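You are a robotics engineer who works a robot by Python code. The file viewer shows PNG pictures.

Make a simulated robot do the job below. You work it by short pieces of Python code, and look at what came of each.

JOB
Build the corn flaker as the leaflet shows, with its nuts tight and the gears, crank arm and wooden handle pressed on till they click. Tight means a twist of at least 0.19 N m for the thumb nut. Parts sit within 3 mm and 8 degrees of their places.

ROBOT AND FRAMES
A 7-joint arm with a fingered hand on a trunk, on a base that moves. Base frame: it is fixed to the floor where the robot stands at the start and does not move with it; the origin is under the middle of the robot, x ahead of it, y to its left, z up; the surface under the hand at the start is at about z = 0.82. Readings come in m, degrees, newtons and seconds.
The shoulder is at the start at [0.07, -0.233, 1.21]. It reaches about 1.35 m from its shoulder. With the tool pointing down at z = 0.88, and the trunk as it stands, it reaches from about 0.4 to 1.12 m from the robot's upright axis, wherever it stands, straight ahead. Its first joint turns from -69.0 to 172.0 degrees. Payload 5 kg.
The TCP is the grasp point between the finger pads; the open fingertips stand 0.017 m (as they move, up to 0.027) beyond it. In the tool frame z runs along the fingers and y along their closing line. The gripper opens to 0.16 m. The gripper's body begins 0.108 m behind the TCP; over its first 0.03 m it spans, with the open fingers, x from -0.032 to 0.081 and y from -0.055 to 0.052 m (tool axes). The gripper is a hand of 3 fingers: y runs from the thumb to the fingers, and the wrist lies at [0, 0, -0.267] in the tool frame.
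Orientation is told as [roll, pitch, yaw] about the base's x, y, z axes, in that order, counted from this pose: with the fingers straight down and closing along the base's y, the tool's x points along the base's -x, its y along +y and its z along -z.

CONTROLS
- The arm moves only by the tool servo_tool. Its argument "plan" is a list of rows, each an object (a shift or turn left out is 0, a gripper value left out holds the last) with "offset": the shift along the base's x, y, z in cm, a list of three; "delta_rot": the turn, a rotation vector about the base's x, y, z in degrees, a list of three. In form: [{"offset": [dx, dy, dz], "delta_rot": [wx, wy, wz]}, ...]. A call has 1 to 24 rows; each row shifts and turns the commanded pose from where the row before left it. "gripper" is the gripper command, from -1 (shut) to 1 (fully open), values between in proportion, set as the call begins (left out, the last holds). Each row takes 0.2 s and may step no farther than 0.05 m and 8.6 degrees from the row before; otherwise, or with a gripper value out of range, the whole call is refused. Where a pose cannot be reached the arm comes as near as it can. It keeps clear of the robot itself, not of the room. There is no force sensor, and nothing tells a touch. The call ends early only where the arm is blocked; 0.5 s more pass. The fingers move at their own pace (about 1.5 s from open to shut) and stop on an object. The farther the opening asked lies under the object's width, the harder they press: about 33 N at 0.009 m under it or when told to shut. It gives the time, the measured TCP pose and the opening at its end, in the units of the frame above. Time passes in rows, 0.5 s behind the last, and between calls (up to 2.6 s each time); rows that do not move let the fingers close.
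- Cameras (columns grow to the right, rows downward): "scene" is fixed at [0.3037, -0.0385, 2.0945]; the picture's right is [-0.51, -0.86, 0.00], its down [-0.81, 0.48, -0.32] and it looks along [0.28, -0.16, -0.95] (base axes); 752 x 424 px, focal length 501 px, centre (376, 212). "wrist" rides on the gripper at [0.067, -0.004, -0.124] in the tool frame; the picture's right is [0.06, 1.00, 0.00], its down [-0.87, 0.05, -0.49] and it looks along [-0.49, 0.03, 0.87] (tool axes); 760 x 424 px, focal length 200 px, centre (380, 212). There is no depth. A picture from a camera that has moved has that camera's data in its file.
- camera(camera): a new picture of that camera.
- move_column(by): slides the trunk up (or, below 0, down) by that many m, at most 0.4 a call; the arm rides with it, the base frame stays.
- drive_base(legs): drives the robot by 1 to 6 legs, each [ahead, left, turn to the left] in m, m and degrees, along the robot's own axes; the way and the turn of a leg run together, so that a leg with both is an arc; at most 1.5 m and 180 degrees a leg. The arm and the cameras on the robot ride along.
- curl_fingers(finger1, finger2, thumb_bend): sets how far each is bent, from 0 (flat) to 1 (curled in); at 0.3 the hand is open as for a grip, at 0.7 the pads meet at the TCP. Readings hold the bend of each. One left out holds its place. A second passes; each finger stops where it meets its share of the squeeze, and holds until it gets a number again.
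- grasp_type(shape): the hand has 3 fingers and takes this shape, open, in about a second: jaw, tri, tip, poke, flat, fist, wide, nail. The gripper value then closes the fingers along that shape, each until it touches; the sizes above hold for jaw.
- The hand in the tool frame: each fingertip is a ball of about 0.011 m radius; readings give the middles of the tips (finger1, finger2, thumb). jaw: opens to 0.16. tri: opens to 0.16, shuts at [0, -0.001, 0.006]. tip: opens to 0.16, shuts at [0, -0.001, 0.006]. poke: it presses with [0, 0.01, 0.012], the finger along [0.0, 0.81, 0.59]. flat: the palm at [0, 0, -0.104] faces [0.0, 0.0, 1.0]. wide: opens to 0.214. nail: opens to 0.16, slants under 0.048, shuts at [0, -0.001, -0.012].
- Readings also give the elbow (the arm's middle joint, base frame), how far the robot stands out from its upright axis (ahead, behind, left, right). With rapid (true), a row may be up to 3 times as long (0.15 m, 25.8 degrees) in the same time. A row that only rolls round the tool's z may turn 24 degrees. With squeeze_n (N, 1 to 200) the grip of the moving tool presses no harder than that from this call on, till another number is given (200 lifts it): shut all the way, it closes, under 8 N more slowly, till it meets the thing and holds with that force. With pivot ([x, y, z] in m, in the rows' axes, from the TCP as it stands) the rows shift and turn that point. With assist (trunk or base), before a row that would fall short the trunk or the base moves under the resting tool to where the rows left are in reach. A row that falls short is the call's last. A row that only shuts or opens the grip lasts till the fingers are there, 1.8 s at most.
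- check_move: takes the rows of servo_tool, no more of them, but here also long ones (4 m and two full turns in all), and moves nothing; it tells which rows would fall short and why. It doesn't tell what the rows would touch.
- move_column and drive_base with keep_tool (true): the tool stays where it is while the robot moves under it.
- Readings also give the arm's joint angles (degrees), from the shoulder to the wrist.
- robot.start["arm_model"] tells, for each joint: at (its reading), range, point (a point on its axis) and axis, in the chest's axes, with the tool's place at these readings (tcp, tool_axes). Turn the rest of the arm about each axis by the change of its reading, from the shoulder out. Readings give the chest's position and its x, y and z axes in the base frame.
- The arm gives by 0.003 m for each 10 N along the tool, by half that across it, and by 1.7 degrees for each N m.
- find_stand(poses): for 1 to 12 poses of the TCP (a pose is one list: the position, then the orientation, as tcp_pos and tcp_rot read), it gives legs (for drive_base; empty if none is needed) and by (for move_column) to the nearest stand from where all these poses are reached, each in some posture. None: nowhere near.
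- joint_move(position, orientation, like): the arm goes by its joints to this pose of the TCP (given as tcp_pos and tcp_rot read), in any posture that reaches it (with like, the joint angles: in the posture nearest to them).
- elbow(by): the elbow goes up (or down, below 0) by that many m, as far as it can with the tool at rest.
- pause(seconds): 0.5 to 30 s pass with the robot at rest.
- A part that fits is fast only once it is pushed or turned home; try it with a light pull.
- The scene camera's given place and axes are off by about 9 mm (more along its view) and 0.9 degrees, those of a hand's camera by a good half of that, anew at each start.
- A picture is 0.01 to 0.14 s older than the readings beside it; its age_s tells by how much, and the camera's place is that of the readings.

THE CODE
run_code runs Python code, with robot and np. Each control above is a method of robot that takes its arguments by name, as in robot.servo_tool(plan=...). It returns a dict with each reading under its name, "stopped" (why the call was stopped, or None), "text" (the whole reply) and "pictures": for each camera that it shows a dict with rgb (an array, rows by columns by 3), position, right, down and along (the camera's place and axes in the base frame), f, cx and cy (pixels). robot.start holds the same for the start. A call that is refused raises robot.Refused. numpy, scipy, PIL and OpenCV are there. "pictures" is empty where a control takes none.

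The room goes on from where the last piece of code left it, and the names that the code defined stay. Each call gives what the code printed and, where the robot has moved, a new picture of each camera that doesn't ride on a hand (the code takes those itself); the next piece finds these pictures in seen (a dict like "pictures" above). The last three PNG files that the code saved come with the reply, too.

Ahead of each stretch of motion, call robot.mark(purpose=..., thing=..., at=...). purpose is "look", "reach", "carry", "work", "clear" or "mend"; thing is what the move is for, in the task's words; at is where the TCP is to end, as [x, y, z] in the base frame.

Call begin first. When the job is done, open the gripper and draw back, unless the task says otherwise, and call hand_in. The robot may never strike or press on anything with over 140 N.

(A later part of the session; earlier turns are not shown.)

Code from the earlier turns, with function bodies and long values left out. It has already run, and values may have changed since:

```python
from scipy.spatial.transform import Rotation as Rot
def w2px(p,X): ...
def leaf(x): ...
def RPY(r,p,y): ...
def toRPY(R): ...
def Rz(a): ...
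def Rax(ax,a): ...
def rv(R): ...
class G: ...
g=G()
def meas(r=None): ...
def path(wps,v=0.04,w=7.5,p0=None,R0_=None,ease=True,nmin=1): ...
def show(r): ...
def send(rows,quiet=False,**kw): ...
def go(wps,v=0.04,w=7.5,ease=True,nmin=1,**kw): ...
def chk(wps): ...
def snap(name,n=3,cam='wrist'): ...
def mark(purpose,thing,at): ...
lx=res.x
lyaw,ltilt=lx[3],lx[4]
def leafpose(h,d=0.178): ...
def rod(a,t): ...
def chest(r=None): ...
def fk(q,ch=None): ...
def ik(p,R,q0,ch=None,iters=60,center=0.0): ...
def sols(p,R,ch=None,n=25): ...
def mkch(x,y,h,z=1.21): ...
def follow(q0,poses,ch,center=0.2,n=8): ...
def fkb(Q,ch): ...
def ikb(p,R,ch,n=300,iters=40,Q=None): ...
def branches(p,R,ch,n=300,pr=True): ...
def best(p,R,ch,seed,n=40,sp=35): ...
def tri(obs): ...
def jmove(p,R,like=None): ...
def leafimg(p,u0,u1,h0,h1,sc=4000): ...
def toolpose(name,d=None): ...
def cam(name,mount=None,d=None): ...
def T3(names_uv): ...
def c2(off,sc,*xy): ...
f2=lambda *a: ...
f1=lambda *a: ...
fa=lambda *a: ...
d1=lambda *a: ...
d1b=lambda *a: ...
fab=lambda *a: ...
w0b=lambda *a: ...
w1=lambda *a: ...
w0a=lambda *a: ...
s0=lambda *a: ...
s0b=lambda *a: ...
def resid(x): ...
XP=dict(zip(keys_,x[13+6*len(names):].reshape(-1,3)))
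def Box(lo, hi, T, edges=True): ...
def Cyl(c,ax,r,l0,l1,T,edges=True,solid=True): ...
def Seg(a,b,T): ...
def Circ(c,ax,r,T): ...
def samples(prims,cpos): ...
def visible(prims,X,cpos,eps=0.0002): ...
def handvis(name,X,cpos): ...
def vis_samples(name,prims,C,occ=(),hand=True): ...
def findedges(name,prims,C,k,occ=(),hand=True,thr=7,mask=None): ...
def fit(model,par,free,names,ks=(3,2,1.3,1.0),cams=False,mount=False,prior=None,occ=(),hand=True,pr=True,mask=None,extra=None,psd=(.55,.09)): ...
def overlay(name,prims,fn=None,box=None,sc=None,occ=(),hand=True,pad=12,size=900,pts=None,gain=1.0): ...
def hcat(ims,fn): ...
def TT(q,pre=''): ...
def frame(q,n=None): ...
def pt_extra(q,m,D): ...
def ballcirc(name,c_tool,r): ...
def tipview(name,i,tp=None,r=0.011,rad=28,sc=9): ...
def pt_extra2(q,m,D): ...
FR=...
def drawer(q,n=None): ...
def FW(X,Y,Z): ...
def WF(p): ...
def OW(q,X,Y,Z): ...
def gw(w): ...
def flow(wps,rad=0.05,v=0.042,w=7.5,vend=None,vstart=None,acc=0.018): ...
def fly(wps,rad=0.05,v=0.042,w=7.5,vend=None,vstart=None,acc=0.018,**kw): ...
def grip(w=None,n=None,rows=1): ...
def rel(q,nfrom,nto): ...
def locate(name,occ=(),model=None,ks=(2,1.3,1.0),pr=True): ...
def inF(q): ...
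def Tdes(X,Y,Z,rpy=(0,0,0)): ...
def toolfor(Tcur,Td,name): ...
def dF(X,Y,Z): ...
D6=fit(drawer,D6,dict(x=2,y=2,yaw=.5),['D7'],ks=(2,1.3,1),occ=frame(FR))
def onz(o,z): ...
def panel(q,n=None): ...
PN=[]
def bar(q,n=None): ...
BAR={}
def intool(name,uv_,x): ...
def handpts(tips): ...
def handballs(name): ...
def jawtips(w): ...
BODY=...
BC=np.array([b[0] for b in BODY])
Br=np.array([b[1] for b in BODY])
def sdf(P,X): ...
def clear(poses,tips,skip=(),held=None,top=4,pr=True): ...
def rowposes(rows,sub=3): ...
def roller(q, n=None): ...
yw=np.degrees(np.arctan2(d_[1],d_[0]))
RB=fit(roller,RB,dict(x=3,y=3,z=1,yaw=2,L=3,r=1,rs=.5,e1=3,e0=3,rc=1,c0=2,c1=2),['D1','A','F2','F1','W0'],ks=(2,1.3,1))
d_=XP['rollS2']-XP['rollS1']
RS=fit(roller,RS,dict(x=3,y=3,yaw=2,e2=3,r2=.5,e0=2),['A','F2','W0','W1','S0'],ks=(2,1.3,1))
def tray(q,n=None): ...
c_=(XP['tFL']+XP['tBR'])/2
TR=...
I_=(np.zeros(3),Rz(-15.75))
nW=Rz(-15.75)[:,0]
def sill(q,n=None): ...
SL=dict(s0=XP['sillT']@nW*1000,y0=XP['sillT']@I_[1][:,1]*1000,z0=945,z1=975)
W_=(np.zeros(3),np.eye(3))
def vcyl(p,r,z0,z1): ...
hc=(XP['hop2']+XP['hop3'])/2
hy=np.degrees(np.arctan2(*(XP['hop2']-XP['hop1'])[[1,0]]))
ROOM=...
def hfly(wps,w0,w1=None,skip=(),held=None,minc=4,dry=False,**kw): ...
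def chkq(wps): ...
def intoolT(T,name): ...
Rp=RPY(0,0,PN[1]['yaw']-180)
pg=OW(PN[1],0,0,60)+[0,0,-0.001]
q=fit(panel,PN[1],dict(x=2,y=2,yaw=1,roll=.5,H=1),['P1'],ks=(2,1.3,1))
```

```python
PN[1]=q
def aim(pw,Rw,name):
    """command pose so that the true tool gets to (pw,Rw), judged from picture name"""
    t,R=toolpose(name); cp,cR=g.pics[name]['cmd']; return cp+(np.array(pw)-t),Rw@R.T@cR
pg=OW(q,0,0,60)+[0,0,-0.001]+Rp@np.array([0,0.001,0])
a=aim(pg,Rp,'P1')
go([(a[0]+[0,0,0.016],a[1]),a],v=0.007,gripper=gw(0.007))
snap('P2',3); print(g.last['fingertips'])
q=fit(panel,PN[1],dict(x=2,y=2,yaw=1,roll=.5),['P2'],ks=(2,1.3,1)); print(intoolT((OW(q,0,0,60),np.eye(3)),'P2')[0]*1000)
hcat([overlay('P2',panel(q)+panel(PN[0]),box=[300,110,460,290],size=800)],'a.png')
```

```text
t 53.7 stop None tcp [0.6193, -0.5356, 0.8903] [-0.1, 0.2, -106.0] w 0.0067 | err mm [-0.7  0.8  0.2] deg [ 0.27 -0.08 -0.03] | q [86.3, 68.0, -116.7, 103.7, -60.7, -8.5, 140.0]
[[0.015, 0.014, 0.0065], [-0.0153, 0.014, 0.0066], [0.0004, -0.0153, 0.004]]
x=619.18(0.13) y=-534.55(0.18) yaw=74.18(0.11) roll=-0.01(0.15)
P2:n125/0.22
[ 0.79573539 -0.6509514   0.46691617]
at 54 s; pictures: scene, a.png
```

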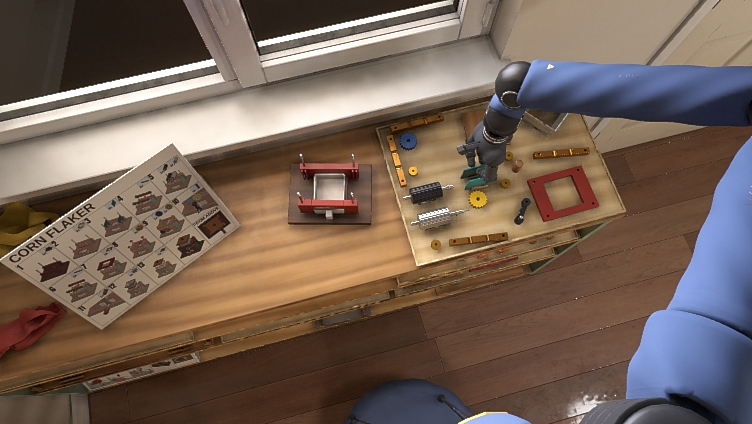

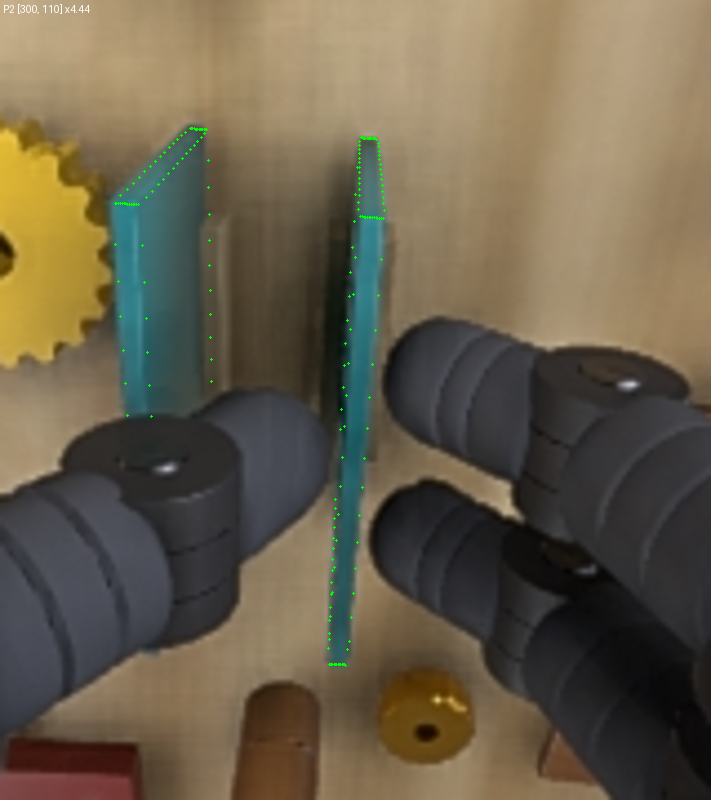

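```python
go([(g.p+[0,0,-0.0017],None)],quiet=True)
grip(n=10)
mark('carry','side panel',FW(0,66,59))
go([(g.p+[0,0,0.03],None)],v=0.012)
snap('P3',3); print(g.last['fingertips'])
q3=rel(q,'P2','P3'); q3['z']-=-1.7
hcat([overlay('P3',panel(q3)+panel(PN[0]),box=[300,110,460,290],size=800)],'a.png')
```

```text
t 55.3 stop None tcp [0.6196, -0.5358, 0.8884] [-0.1, 0.2, -106.0] w 0.0012 | err mm [-0.4  0.6  0. ] deg [ 0.27 -0.08 -0.03] | q [86.2, 68.0, -116.7, 103.6, -60.6, -8.6, 139.8]
tips [[14.8, 10.0, 5.4], [-15.1, 10.4, 5.5], [-1.3, -11.7, 4.1]] [0.7, 0.7, 0.69]
t 56.5 stop None tcp [0.6199, -0.5365, 0.917] [0.0, 0.2, -106.0] w 0.0011 | err mm [-0.1 -0.1 -1.4] deg [ 0.24 -0.17 -0.03] | q [87.9, 69.1, -115.3, 105.3, -63.7, -8.0, 140.6]
[[0.0148, 0.01, 0.0054], [-0.0151, 0.0104, 0.0055], [-0.0013, -0.0117, 0.0041]]
at 56 s; pictures: scene, a.png
```

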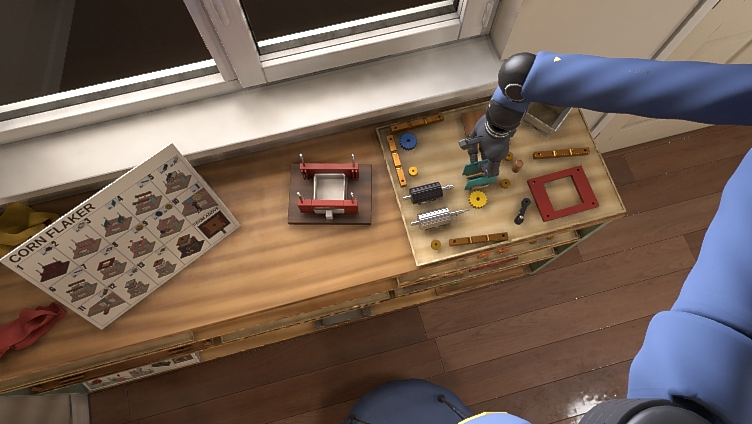

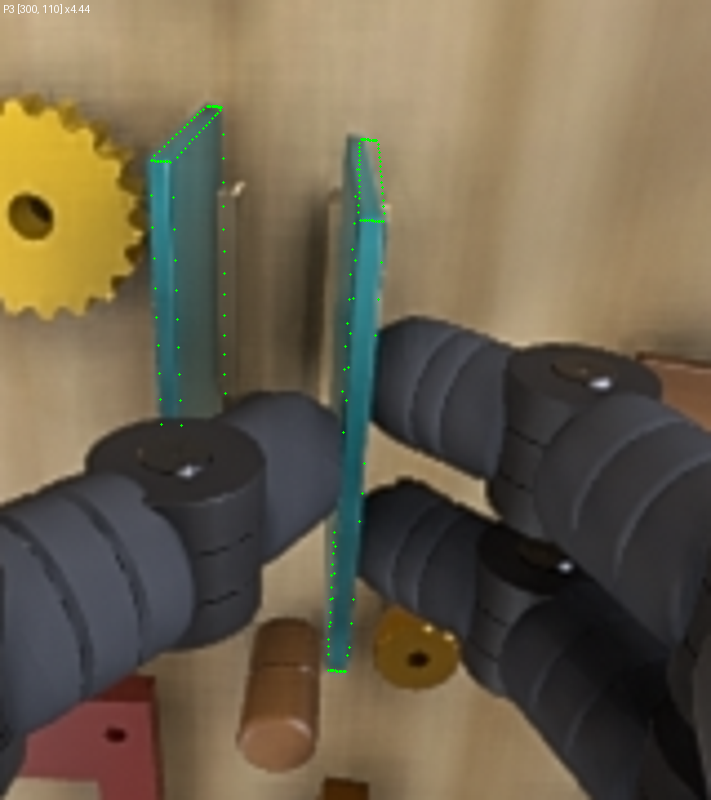

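```python
def heldpts(prims,name,r=0.0005):
    X,_=samples([P for P in prims if P.get('solid',True) and P['k']!='s'],cam(name)['position']); t,R=toolpose(name); X=(X-t)@R; return X,np.full(len(X),r)
def Tq(T):
    e=Rot.from_matrix(T[1]).as_euler('xyz',degrees=True); return dict(x=T[0][0]*1000,y=T[0][1]*1000,z=T[0][2]*1000,roll=e[0],pitch=e[1],yaw=e[2])
# panel with its origin at the top edge's middle
def ptop(q,n=None): return [Box([-q['L']/2,-q['t']/2,-q['H']],[q['L']/2,q['t']/2,0],TT(q))]
q3.update(Tq((OW(q3,0,0,60),TT(q3)[1]@Rz(180)))); q3['roll']-=2; q3['z']-=0
q3.update(L=81.6,H=60,t=3.8)
q3=fit(ptop,q3,dict(x=1,y=1,z=0.7,yaw=1,roll=2,pitch=0.5),['P3'],ks=(2,1.3,1))
del ROOM['p2']
p_,R_=toolfor(TT(q3),Tdes(0,66,60+70),'P3')
hfly([(g.p+[0,0,0.075],None),(FW(0,-150,200),RPY(0,0,-55)),(FW(0,66,205),R_),(p_,R_)],g.last['fingertips'],held=heldpts(ptop(q3),'P3'),rad=[0.05,0.05,0.04,0],minc=2)
snap('P4',3); q4=rel(q3,'P3','P4'); locate('P4',occ=ptop(q4)); q4=rel(q3,'P3','P4')
q4=fit(ptop,q4,dict(x=.5,y=.5,z=0.3,yaw=.5,roll=1,pitch=0.3),['P4'],ks=(1.3,1))
def prep(q): print('top',inF(q),'bottom ends',[WF(OW(q,s*q['L']/2,0,-q['H'])).round(2) for s in (-1,1)])
prep(q4)
hcat([overlay('P4',ptop(q4)+frame(FR),box=[280,70,480,290],size=950)],'a.png')
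```

```text
x=619.98(0.10) y=-534.64(0.24) z=919.38(0.45) yaw=-106.24(0.13) roll=-2.69(0.17) pitch=-0.15(0.29)
P3:n110/0.22
clear: [(np.float64(5.5), 'frame', np.int64(46), [42, -1, 51]), (np.float64(26.6), 'p1', np.int64(0), [-1, -12, 4]), (np.float64(35.5), 'trayfloor', np.int64(0), [42, -2, 59]), (np.float64(37.2), 'rollB', np.int64(0), [42, -5, 59])]
t 60.4 stop None tcp [0.8064, -0.1143, 0.9724] [2.8, 0.1, -30.8] w 0.001 | err mm [0.  0.8 1.6] deg [ 0.2  -0.07  0.07] | q [90.7, 27.7, -111.7, 91.8, -66.0, -0.5, 94.7]
d=0.00(1.00)
P4:n1182/0.33
   P4 [-0.53 -0.31 -0.65 -0.18  0.12  0.04]
x=804.24(0.15) y=-114.14(0.10) z=973.67(0.26) yaw=-30.42(0.14) roll=-0.69(0.16) pitch=-0.22(0.21)
P4:n99/0.15
top (array([ -1.08,  65.75, 131.88]), array([-0.69, -0.22,  0.73])) bottom ends [array([-41.64,  64.51,  71.72]), array([39.96, 65.55, 72.04])]
at 60 s; pictures: scene, a.png
```

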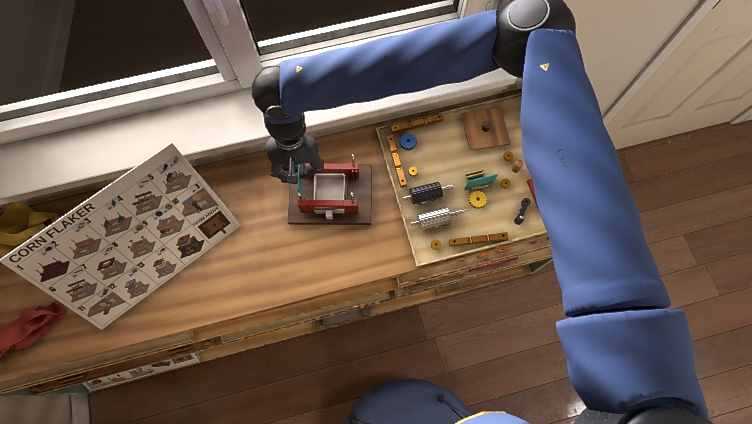

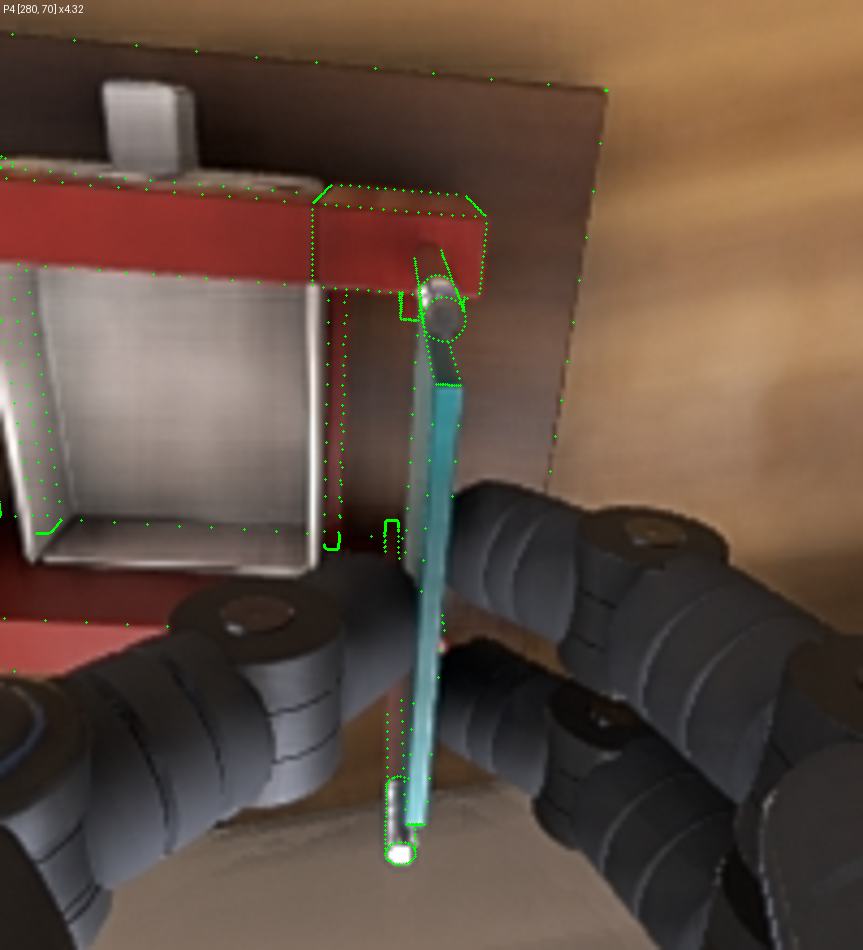

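```python
def track(model,q,nfrom,nto,sd,n=3,ks=(1.3,1),others=(),world=None):
    snap(nto,n); q2=rel(q,nfrom,nto); locate(nto,occ=list(model(q2))+list(others),pr=False,model=world); q2=rel(q,nfrom,nto)
    return fit(model,q2,sd,[nto],ks=ks,occ=list(world or frame(FR))+list(others),pr=False)
psd_=dict(x=.4,y=.4,z=0.3,yaw=.4,roll=.7,pitch=0.3)
go([toolfor(TT(q4),Tdes(0,66.05,60+62.5),'P4')],v=0.005)
q5=track(ptop,q4,'P4','P5',psd_); prep(q5); print(g.dp['P5'].round(2))
hcat([overlay('P5',ptop(q5)+frame(FR),box=[340,100,420,290],size=1000)],'a.png')
```

```text
t 61.2 stop None tcp [0.8067, -0.1133, 0.9602] [3.1, 0.1, -31.2] w 0.001 | err mm [-0.8  2.1 -1.2] deg [-0.25 -0.07  0.4 ] | q [89.8, 27.8, -111.6, 91.3, -65.1, -1.1, 94.6]
top (array([6.0000e-02, 6.6570e+01, 1.2053e+02]), array([-0.32, -0.15,  0.22])) bottom ends [array([-40.58,  66.08,  60.42]), array([41.02, 66.39, 60.64])]
[-0.25 -0.44 -0.13 -0.08  0.18 -0.01]
at 61 s; pictures: scene, a.png
```

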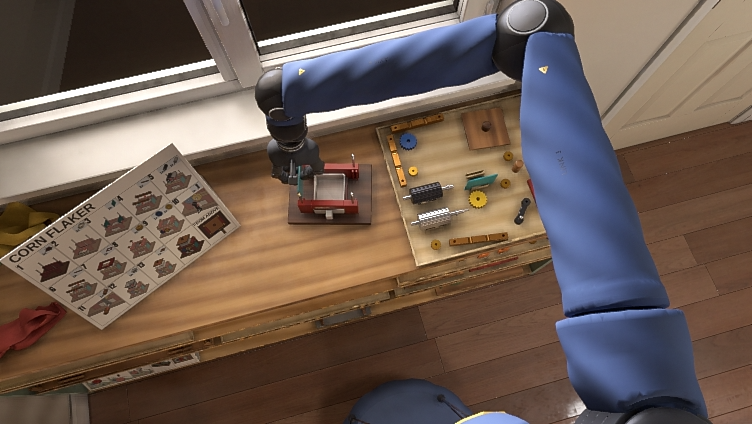

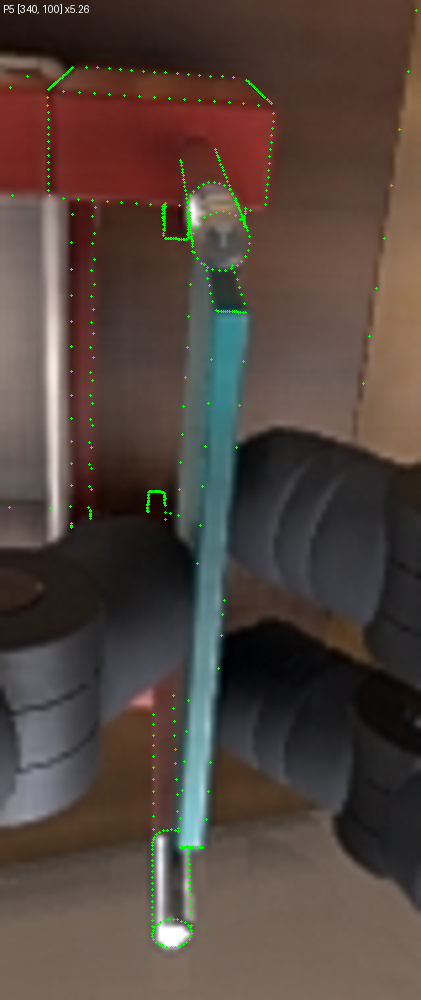

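```python
go([(g.p+dF(0,-0.2,-10),None)],v=0.004)
q6=track(ptop,q5,'P5','P6',dict(x=.5,y=.5,z=1.5,yaw=.5,roll=1,pitch=1)); prep(q6); print((intoolT(TT(q5),'P5')[0]*1000).round(1),(intoolT(TT(q6),'P6')[0]*1000).round(1))
hcat([overlay('P6',ptop(q6)+frame(FR),box=[340,100,420,290],size=800)],'a.png')
```

```text
t 62.6 stop None tcp [0.8062, -0.1146, 0.9518] [3.1, 0.1, -31.2] w 0.001 | err mm [-1.2  1.   0.4] deg [-0.25 -0.07  0.4 ] | q [89.1, 27.8, -111.7, 90.8, -64.6, -1.5, 94.2]
top (array([  0.69,  65.96, 110.93]), array([-0.29, -0.46,  0.26])) bottom ends [array([-39.63,  65.47,  50.61]), array([41.97, 65.84, 51.26])]
[ 1.  -0.4 -1.5] [ 0.9 -0.4 -1.2]
at 63 s; pictures: scene, a.png
```

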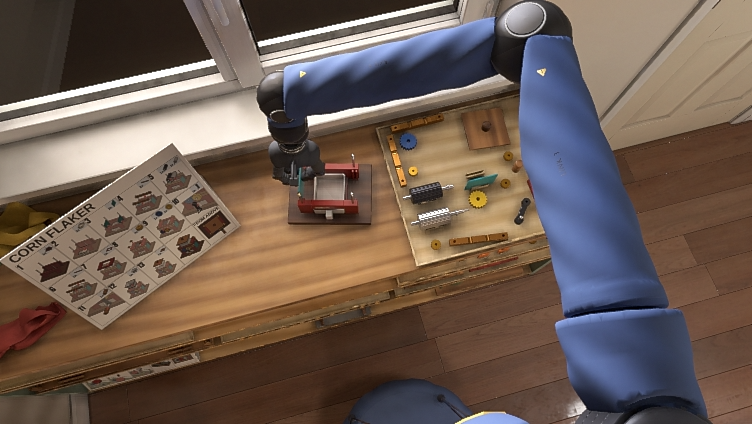

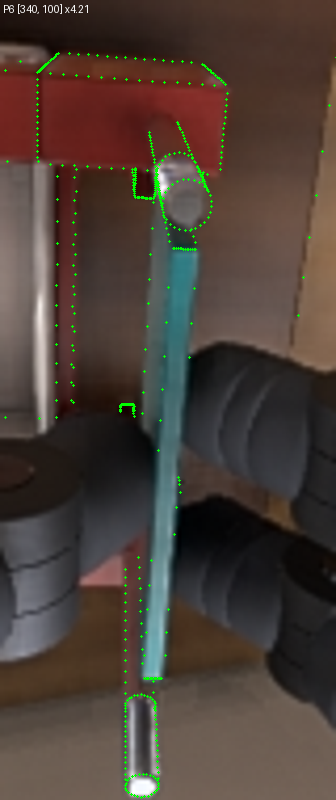

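```python
go([(g.p+dF(-0.8,0.1,-10),None),(g.p+dF(-0.8,0.1,-50.5),None)],v=[0.008,0.011])
q7=track(ptop,q6,'P6','P7',dict(x=.5,y=.5,z=1.5,yaw=.5,roll=1,pitch=1)); prep(q7); print((intoolT(TT(q7),'P7')[0]*1000).round(1))
assert inF(q7)[0][2]<63
mark('clear','side panel',g.p+[0,0,0.09])
send([{'offset':[0,0,0]}],gripper=gw(0.014),quiet=True)
PL=dict(q7); PL.update(Tq(Tdes(0,66.05,60))); ROOM['pL']=ptop(PL)
hfly([(FW(0,66,155),RPY(0,0,FR['yaw']))],0.014,skip=['pL'],minc=2)
snap('P8',3); locate('P8',occ=ptop(PL)); q8=fit(ptop,PL,dict(x=1,y=1,z=2,yaw=.5,roll=.5,pitch=.5),['P8'],ks=(1.3,1),occ=frame(FR)); prep(q8)
hcat([overlay('P8',ptop(q8)+frame(FR),box=[280,60,480,290],size=800)],'a.png')
Rp=RPY(0,0,PN[0]['yaw']-180); pg=OW(PN[0],0,0,60)+[0,0,-0.001]
mark('reach','side panel',pg)
hfly([(FW(0,-120,165),RPY(0,0,-55)),(pg+[0,0,0.07],Rp),(pg+[0,0,0.025],Rp)],0.014,rad=0.06)
snap('Q1',3); q=fit(panel,PN[0],dict(x=2,y=2,yaw=1,roll=.5,H=1),['Q1'],ks=(2,1.3,1))
hcat([overlay('Q1',panel(q),box=[200,60,560,290],size=1100)],'b.png')
```

```text
t 64.3 stop None tcp [0.8056, -0.1133, 0.9014] [3.2, 0.1, -31.2] w 0.001 | err mm [-1.1  1.8  0.5] deg [-0.17 -0.12  0.4 ] | q [86.7, 26.7, -113.8, 88.5, -61.4, -2.7, 93.0]
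top (array([-0.28, 65.7 , 60.65]), array([-0.57, -0.67,  0.18])) bottom ends [array([-40.38,  64.98,   0.18]), array([41.22, 65.24,  1.13])]
[ 0.9 -0.3 -1.1]
clear: [(np.float64(12.1), 'frame', np.int64(0), [-15, 18, 6]), (np.float64(18.5), 'drawer', np.int64(0), [0, -19, 5]), (np.float64(65.9), 'table', np.int64(0), [0, -19, 5]), (np.float64(69.2), 'sill', np.int64(0), [-15, 49, -53])]
t 66.7 stop None tcp [0.803, -0.1149, 0.9965] [0.3, 0.0, -31.2] w 0.0132 | err mm [-2.3 -0.4 -0.3] deg [ 0.26 -0.16 -0.06] | q [93.8, 26.7, -111.9, 92.5, -69.5, 2.2, 96.9]
d=0.00(1.00)
P8:n1371/0.29
   P8 [-0.45  0.41  0.06 -0.12  0.02  0.  ]
x=804.68(0.68) y=-114.70(0.38) z=901.02(1.47) yaw=-30.94(0.22) roll=0.08(0.38) pitch=0.03(0.50)
P8:n56/0.11
top (array([-0.41, 65.5 , 59.22]), array([0.08, 0.03, 0.21])) bottom ends [array([-41.25,  65.43,  -0.75]), array([40.35, 65.72, -0.8 ])]
clear: [(np.float64(13.4), 'p1', np.int64(44), [15, 18, 6]), (np.float64(26.7), 'frame', np.int64(2), [-15, 18, 6]), (np.float64(55.2), 'yellow', np.int64(44), [0, -19, 5]), (np.float64(67.0), 'trayfloor', np.int64(44), [15, 18, 6])]
t 70.1 stop None tcp [0.5856, -0.5276, 0.9139] [-0.2, 0.1, -105.5] w 0.0132 | err mm [-1.1 -1.6 -0.1] deg [0.15 0.17 0.24] | q [88.2, 71.1, -116.4, 109.6, -63.5, -9.8, 141.8]
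x=586.78(0.15) y=-526.25(0.27) yaw=74.51(0.13) roll=-0.59(0.16) H=60.09(0.58)
Q1:n127/0.19
at 70 s; pictures: scene, a.png, b.png
```

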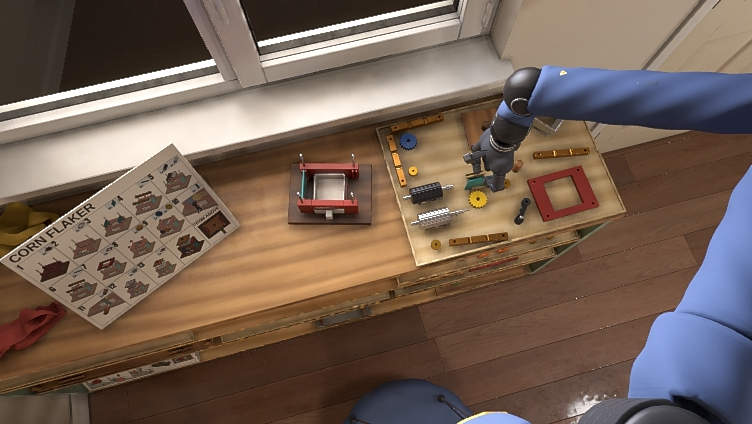

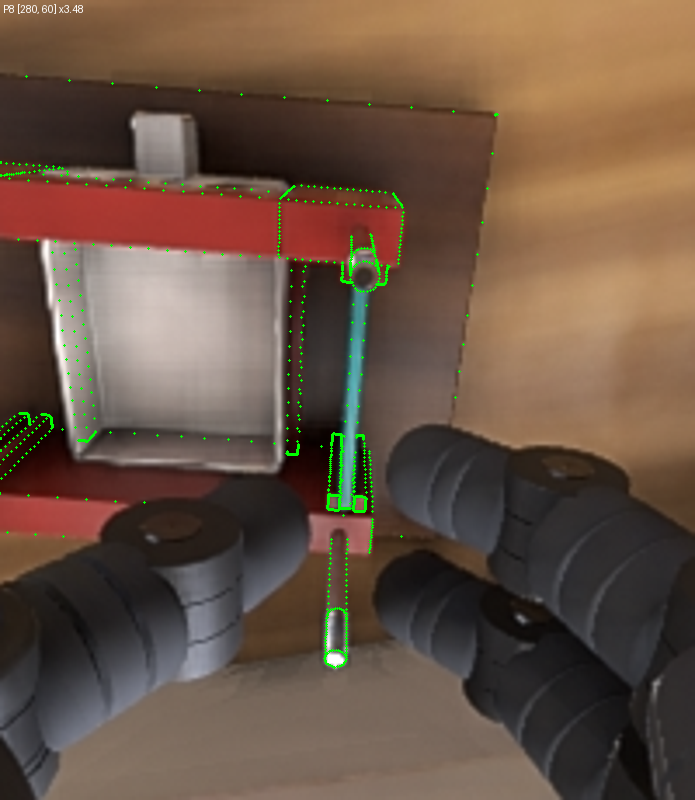

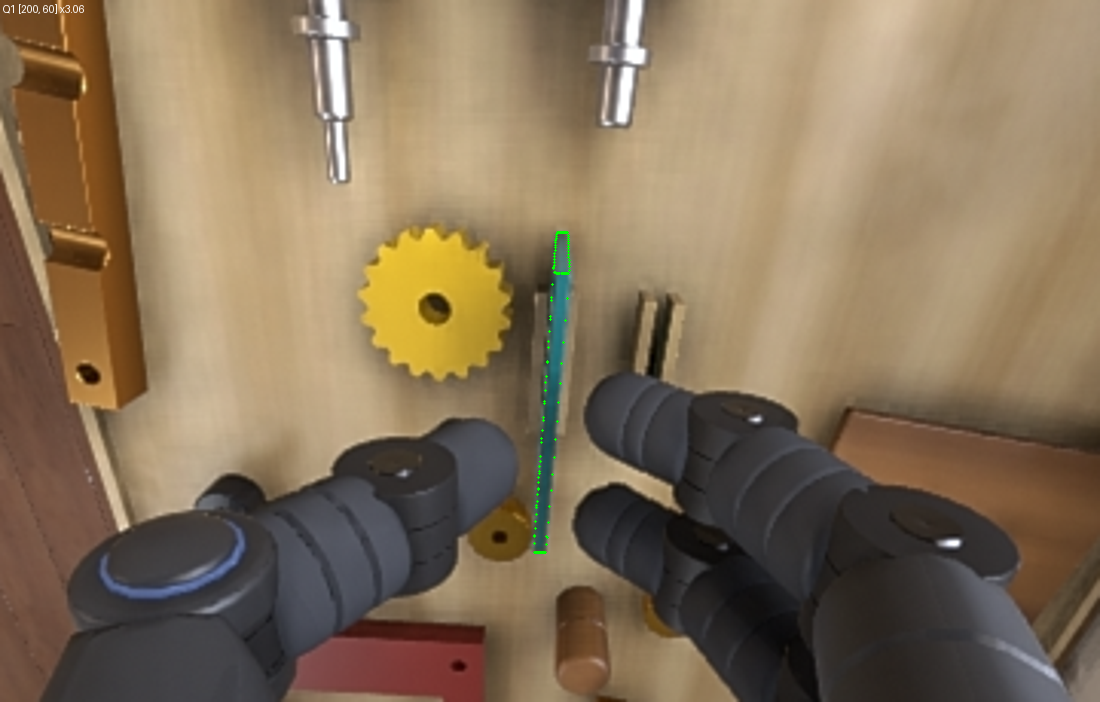

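```python
PN[0]=q
pg=OW(q,0,0,60)+[0,0,-0.003]+Rp@np.array([0,0.0007,0])
go([aim(pg,Rp,'Q1')],v=0.011,quiet=True)
grip(n=10)
mark('carry','side panel',FW(0,-66,59))
del ROOM['p1']
tp,Rt=intoolT(TT(q6),'P6'); tp=tp+[-0.001,0,-0.0015]
Td=Tdes(0,-66.05,60+70); R_=Td[1]@Rt.T; p_=Td[0]-R_@tp
hfly([(g.p+[0,0,0.11],None),(FW(0,-190,150),R_),(FW(0,-130,140),R_),(p_,R_)],g.last['fingertips'],held=heldpts(ptop(q6),'P6'),rad=[0.06,0.05,0.03,0],skip=['trayfloor'],minc=2,vstart=0.008)
snap('Q2',3); t,R=toolpose('Q2'); q2=dict(q6); q2.update(Tq((t+R@tp,R@Rt))); locate('Q2',occ=ptop(q2)); t,R=toolpose('Q2'); q2.update(Tq((t+R@tp,R@Rt)))
q2=fit(ptop,q2,dict(x=1.5,y=1.5,z=1,yaw=1,roll=1.5,pitch=0.4),['Q2'],ks=(2.5,1.3,1),occ=frame(FR)); prep(q2)
hcat([overlay('Q2',ptop(q2)+frame(FR),box=[320,90,440,290],size=1000)],'a.png')
```

```text
t 72.3 stop None tcp [0.5849, -0.5246, 0.8852] [0.2, -0.1, -105.9] w 0.0 | err mm [-2.3  0.1 -1.6] deg [0.05 0.02 0.1 ] | q [85.4, 70.1, -116.5, 108.1, -60.7, -11.2, 141.5]
tips [[14.4, 11.1, 6.5], [-14.8, 11.2, 5.6], [-0.3, -10.6, 4.9]] [0.7, 0.7, 0.7]
clear: [(np.float64(4.8), 'frame', np.int64(53), [42, 0, 15]), (np.float64(6.0), 'yellow', np.int64(0), [19, -6, 59]), (np.float64(7.3), 'table', np.int64(0), [41, -3, 59]), (np.float64(17.1), 'nut2', np.int64(0), [-41, -5, 58])]
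t 76.4 stop None tcp [0.736, -0.2266, 0.9685] [3.2, 0.6, -31.7] w 0.0 | err mm [-1.2  0.4 -0.6] deg [-0.14  0.01 -0.21] | q [90.9, 41.5, -111.9, 103.6, -65.8, -4.1, 92.6]
d=0.00(1.00)
Q2:n879/0.29
   Q2 [-0.42 -0.66  0.35  0.06 -0.1  -0.08]
x=737.16(0.25) y=-226.76(0.11) z=971.82(0.57) yaw=-31.51(0.14) roll=0.00(0.17) pitch=-0.25(0.33)
Q2:n102/0.18
top (array([ -0.24, -65.34, 130.03]), array([ 0.  , -0.25, -0.37])) bottom ends [array([-40.78, -65.07,  69.85]), array([ 40.82, -65.6 ,  70.21])]
at 76 s; pictures: scene, a.png
```

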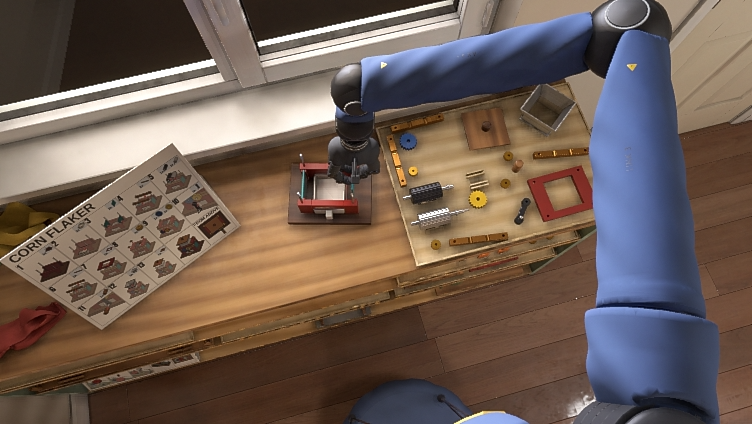

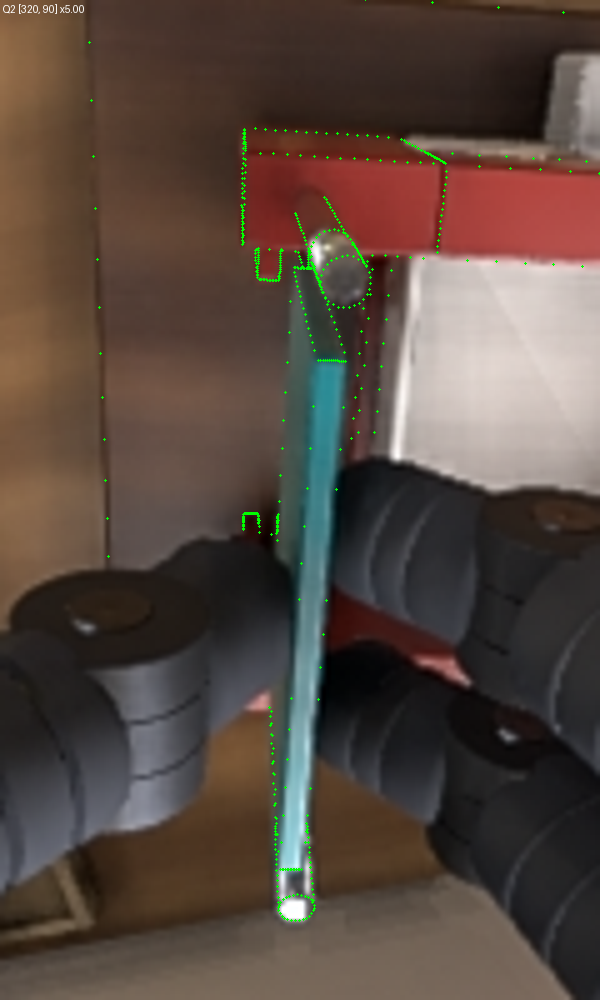

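```python
go([toolfor(TT(q2),Tdes(-0.2,-66.05,60+61.5),'Q2')],v=0.005)
q3=track(ptop,q2,'Q2','Q3',psd_); prep(q3)
ends=[WF(OW(q3,s*q3['L']/2,0,-q3['H'])) for s in (-1,1)]
ok=max(abs(e[1]+66.05) for e in ends)<0.65 and abs((ends[0][0]+ends[1][0])/2)<1
if ok:
    p_,R_=toolfor(TT(q3),Tdes(-0.2,-66.05,60+51),'Q3'); d=TT(FR)[1].T@(p_-g.p)*1000
    go([(g.p+dF(d[0]*0.5,d[1]*0.5,-10),None)],v=0.004)
    q4=track(ptop,q3,'Q3','Q4',dict(x=.5,y=.5,z=1.5,yaw=.5,roll=1,pitch=1)); prep(q4); print((intoolT(TT(q3),'Q3')[0]*1000).round(1),(intoolT(TT(q4),'Q4')[0]*1000).round(1))
```

```text
t 77.3 stop None tcp [0.7333, -0.2278, 0.9588] [3.4, 0.7, -31.2] w 0.0 | err mm [-3.5 -0.2 -1.8] deg [-0.05 -0.23 -0.08] | q [90.9, 41.4, -112.9, 103.5, -64.8, -4.2, 92.1]
top (array([ -1.55, -66.67, 120.55]), array([ 0.29, -0.2 ,  0.22])) bottom ends [array([-42.13, -66.52,  60.41]), array([ 39.46, -66.2 ,  60.7 ])]
at 77 s; pictures: scene
```

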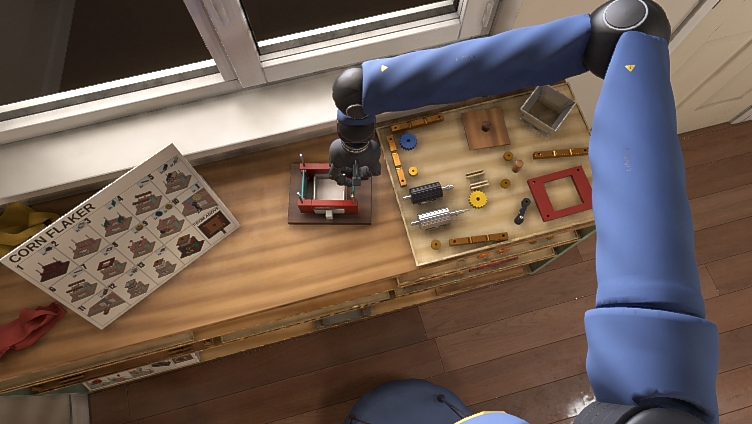

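```python
go([(g.p+dF(1.1,0.3,-1),None),(g.p+dF(1.1,0.3,-10),None)],v=0.004)
q4=track(ptop,q3,'Q3','Q4',dict(x=.5,y=.5,z=1.5,yaw=.5,roll=1,pitch=1)); prep(q4); print((intoolT(TT(q3),'Q3')[0]*1000).round(1),(intoolT(TT(q4),'Q4')[0]*1000).round(1))
hcat([overlay('Q4',ptop(q4)+frame(FR),box=[320,90,440,290],size=800)],'a.png')
```

```text
t 78.3 stop None tcp [0.737, -0.2281, 0.9517] [3.4, 0.7, -31.2] w 0.0 | err mm [-0.9 -0.2  1.1] deg [-0.05 -0.23 -0.08] | q [90.2, 41.1, -113.0, 102.7, -64.3, -4.5, 91.5]
top (array([  0.27, -65.31, 112.43]), array([-0.53,  0.12,  0.19])) bottom ends [array([-40.66, -66.  ,  52.52]), array([ 40.94, -65.73,  52.34])]
[-0.4  1.2 -2.9] [-0.2  1.3 -3.4]
at 78 s; pictures: scene, a.png
```

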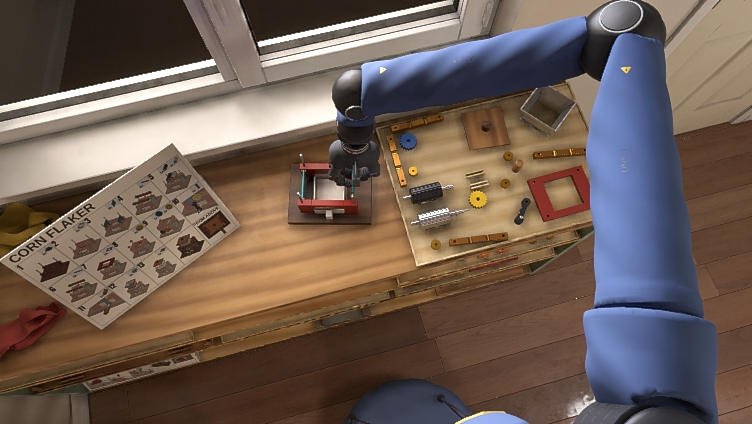

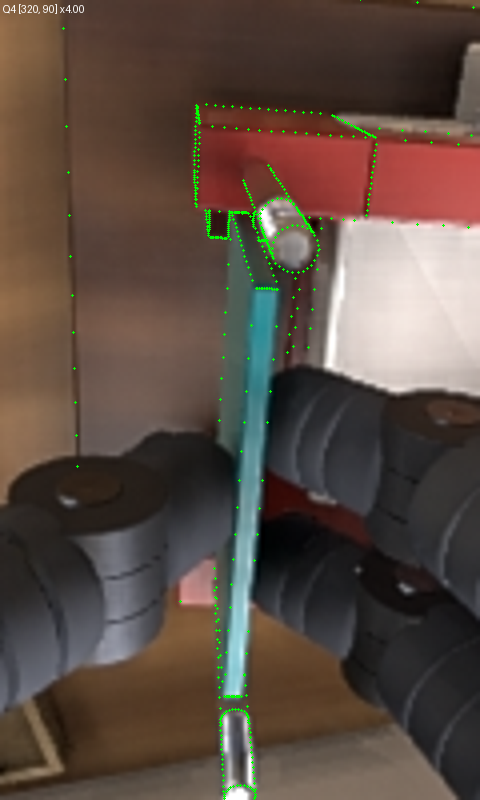

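```python
go([(g.p+dF(-0.3,-0.5,-10),None),(g.p+dF(-0.3,-0.6,-52),None)],v=[0.008,0.011])
q7=track(ptop,q4,'Q4','Q7',dict(x=.5,y=.5,z=1.5,yaw=.5,roll=1,pitch=1)); prep(q7); print((intoolT(TT(q7),'Q7')[0]*1000).round(1))
assert inF(q7)[0][2]<63
mark('clear','side panel',g.p+[0,0,0.05])
send([{'offset':[0,0,0]}],gripper=gw(0.024),quiet=True)
PR=dict(q7); PR.update(Tq(Tdes(0,-66.05,60))); ROOM['pR']=ptop(PR)
qa=BAR['A']; Ra=Rz(qa['yaw'])@RPY(4,0,0); pg=OW(qa,-2,0,0); pg[2]=0.8487
print((Ra@np.array(jawtips(0.02)).T).T*1000)
mark('reach','lower bearing bar',pg)
hfly([(FW(0,-68,115),None),(FW(20,-150,120),Ra),(pg+[0,0,0.06],Ra),(pg+[0,0,0.028],Ra)],0.024,skip=['pR'],rad=0.035,minc=3)
snap('B1',3); print(g.last['fingertips'])
qa=fit(bar,qa,dict(x=2,y=2,yaw=1,z=.5,W=.5,H=.5,L=1,hr=.3),['B1'],ks=(2,1.3,1))
hcat([overlay('B1',bar(qa)+tray(TR),box=[280,20,480,300],size=1100)],'a.png')
```

```text
t 80.2 stop None tcp [0.7359, -0.2293, 0.8991] [3.5, 0.9, -31.3] w 0.0 | err mm [-1.5 -1.   0.5] deg [ 0.14 -0.11 -0.19] | q [85.3, 39.9, -113.6, 98.9, -60.9, -6.9, 88.7]
top (array([  0.86, -66.23,  60.  ]), array([-0.27, -0.06,  0.18])) bottom ends [array([-3.988e+01, -6.664e+01, -4.000e-02]), array([ 4.172e+01, -6.638e+01,  5.000e-02])]
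[-0.3  1.3 -3.1]
[[ -8.29983208  24.71373812  -4.52362537]
 [ 20.45560556  16.16243377  -4.52362537]
 [ -6.05924641 -20.37540416  -6.29817429]]
clear: [(np.float64(15.0), 'frame', np.int64(7), [-15, 39, -15]), (np.float64(16.0), 'drawer', np.int64(0), [-15, 23, 6]), (np.float64(17.1), 'barA', np.int64(23), [0, -24, 5]), (np.float64(27.4), 'rim', np.int64(23), [15, 23, 6])]
t 83.3 stop None tcp [0.7584, -0.3703, 0.8759] [3.9, 0.2, -16.2] w 0.0236 | err mm [-1.1  0.9 -0.8] deg [-0.04  0.22  0.36] | q [87.1, 47.8, -118.7, 92.5, -56.0, -1.4, 60.5]
[[0.015, 0.023, 0.006], [-0.0158, 0.022, 0.0058], [0.0, -0.0239, 0.0049]]
x=761.11(0.15) y=-371.68(0.07) yaw=-16.52(0.09) z=838.67(0.33) W=15.49(0.15) H=16.84(0.46) L=152.96(0.34) hr=3.57(0.10)
B1:n239/0.27
at 83 s; pictures: scene, a.png
```

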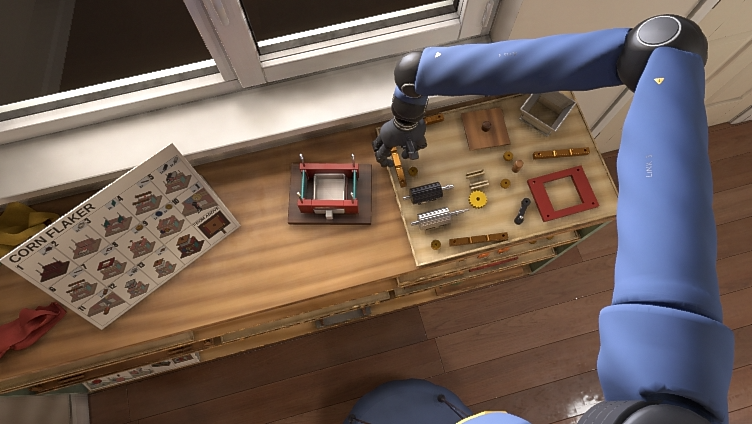

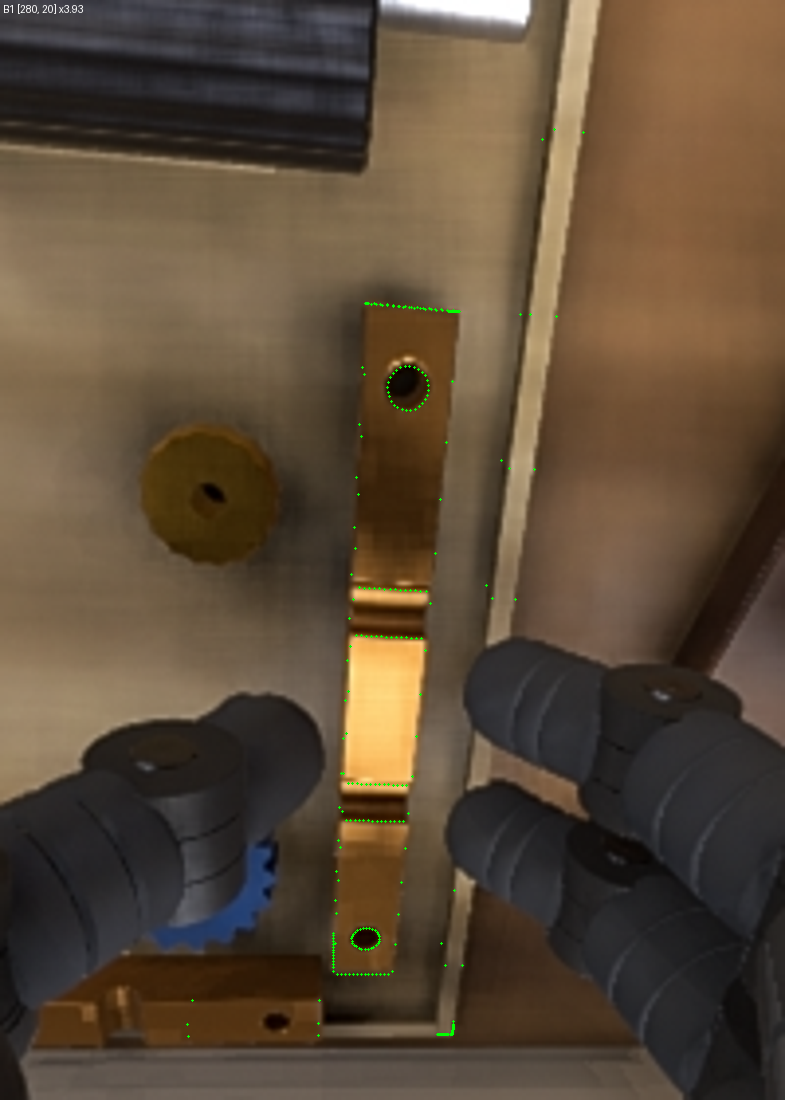

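```python
pg=OW(qa,-2,0,0); pg[2]=0.8484
a=aim(pg,Ra,'B1')
go([(a[0]+[0,0,0.014],a[1]),a],v=[0.008,0.005],gripper=gw(0.0195))
snap('B2',2); q=fit(bar,qa,dict(x=2,y=2,yaw=1,z=1),['B2'],ks=(2,1.3,1)); print((intoolT(TT(q),'B2')[0]*1000).round(1),g.last['fingertips'])
t,R=toolpose('B2'); print('ball heights over bar bottom',[((t+R@tp)[2]*1000-q['z']+8.3).round(1) for tp in g.pics['B2']['tips']])
```

```text
t 84.9 stop None tcp [0.7599, -0.3723, 0.8488] [3.9, -0.1, -16.8] w 0.0192 | err mm [-0.2 -0.8  0.7] deg [-0.16  0.16  0.09] | q [84.7, 47.0, -118.6, 90.5, -54.2, -2.5, 59.9]
x=761.92(0.07) y=-372.00(0.06) yaw=-16.66(0.07) z=839.39(0.16)
B2:n218/0.31
[-0.8 -0.4 10. ] [[0.0149, 0.0202, 0.0077], [-0.0147, 0.0207, 0.0055], [-0.0002, -0.0214, 0.0047]]
ball heights over bar bottom [np.float64(12.0), np.float64(14.3), np.float64(12.2)]
at 85 s; pictures: scene
```

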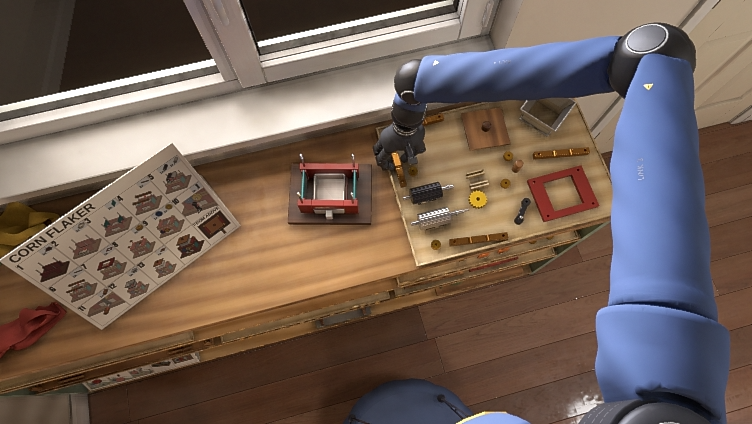

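```python
grip(n=22)
mark('carry','lower bearing bar',FW(50,0,80))
go([(g.p+[0,0,0.022],None)],v=0.008)
snap('B3',3); q3=rel(q,'B2','B3'); q3=fit(bar,q3,dict(x=1,y=1,z=1.5,yaw=1,roll=3,pitch=1),['B3'],ks=(2,1.3,1)); print((intoolT(TT(q3),'B3')[0]*1000).round(1),g.last['fingertips'])
hcat([overlay('B3',bar(q3),box=[320,50,440,290],size=1100)],'a.png')
```

```text
t 85.8 stop None tcp [0.7608, -0.3718, 0.848] [3.9, -0.1, -16.8] w 0.0135 | err mm [ 0.7 -0.3 -0.1] deg [-0.16  0.16  0.09] | q [84.6, 47.0, -118.6, 90.5, -54.1, -2.5, 59.9]
tips [[14.9, 15.3, 6.0], [-15.5, 16.8, 6.0], [0.2, -16.7, 4.0]] [0.68, 0.68, 0.66]
t 86.8 stop None tcp [0.76, -0.3718, 0.8698] [3.9, -0.2, -16.7] w 0.0128 | err mm [-0.1 -0.3 -0.3] deg [-0.19  0.06  0.19] | q [86.0, 47.9, -117.8, 92.1, -55.9, -2.4, 60.5]
x=761.22(0.08) y=-373.14(0.08) z=860.84(0.18) yaw=-16.13(0.08) roll=1.42(0.51) pitch=-0.08(0.17)
B3:n208/0.27
[-0.9 -1.1  9.3] [[0.0149, 0.0153, 0.006], [-0.0155, 0.0168, 0.006], [0.0002, -0.0167, 0.004]]
at 87 s; pictures: scene, a.png
```

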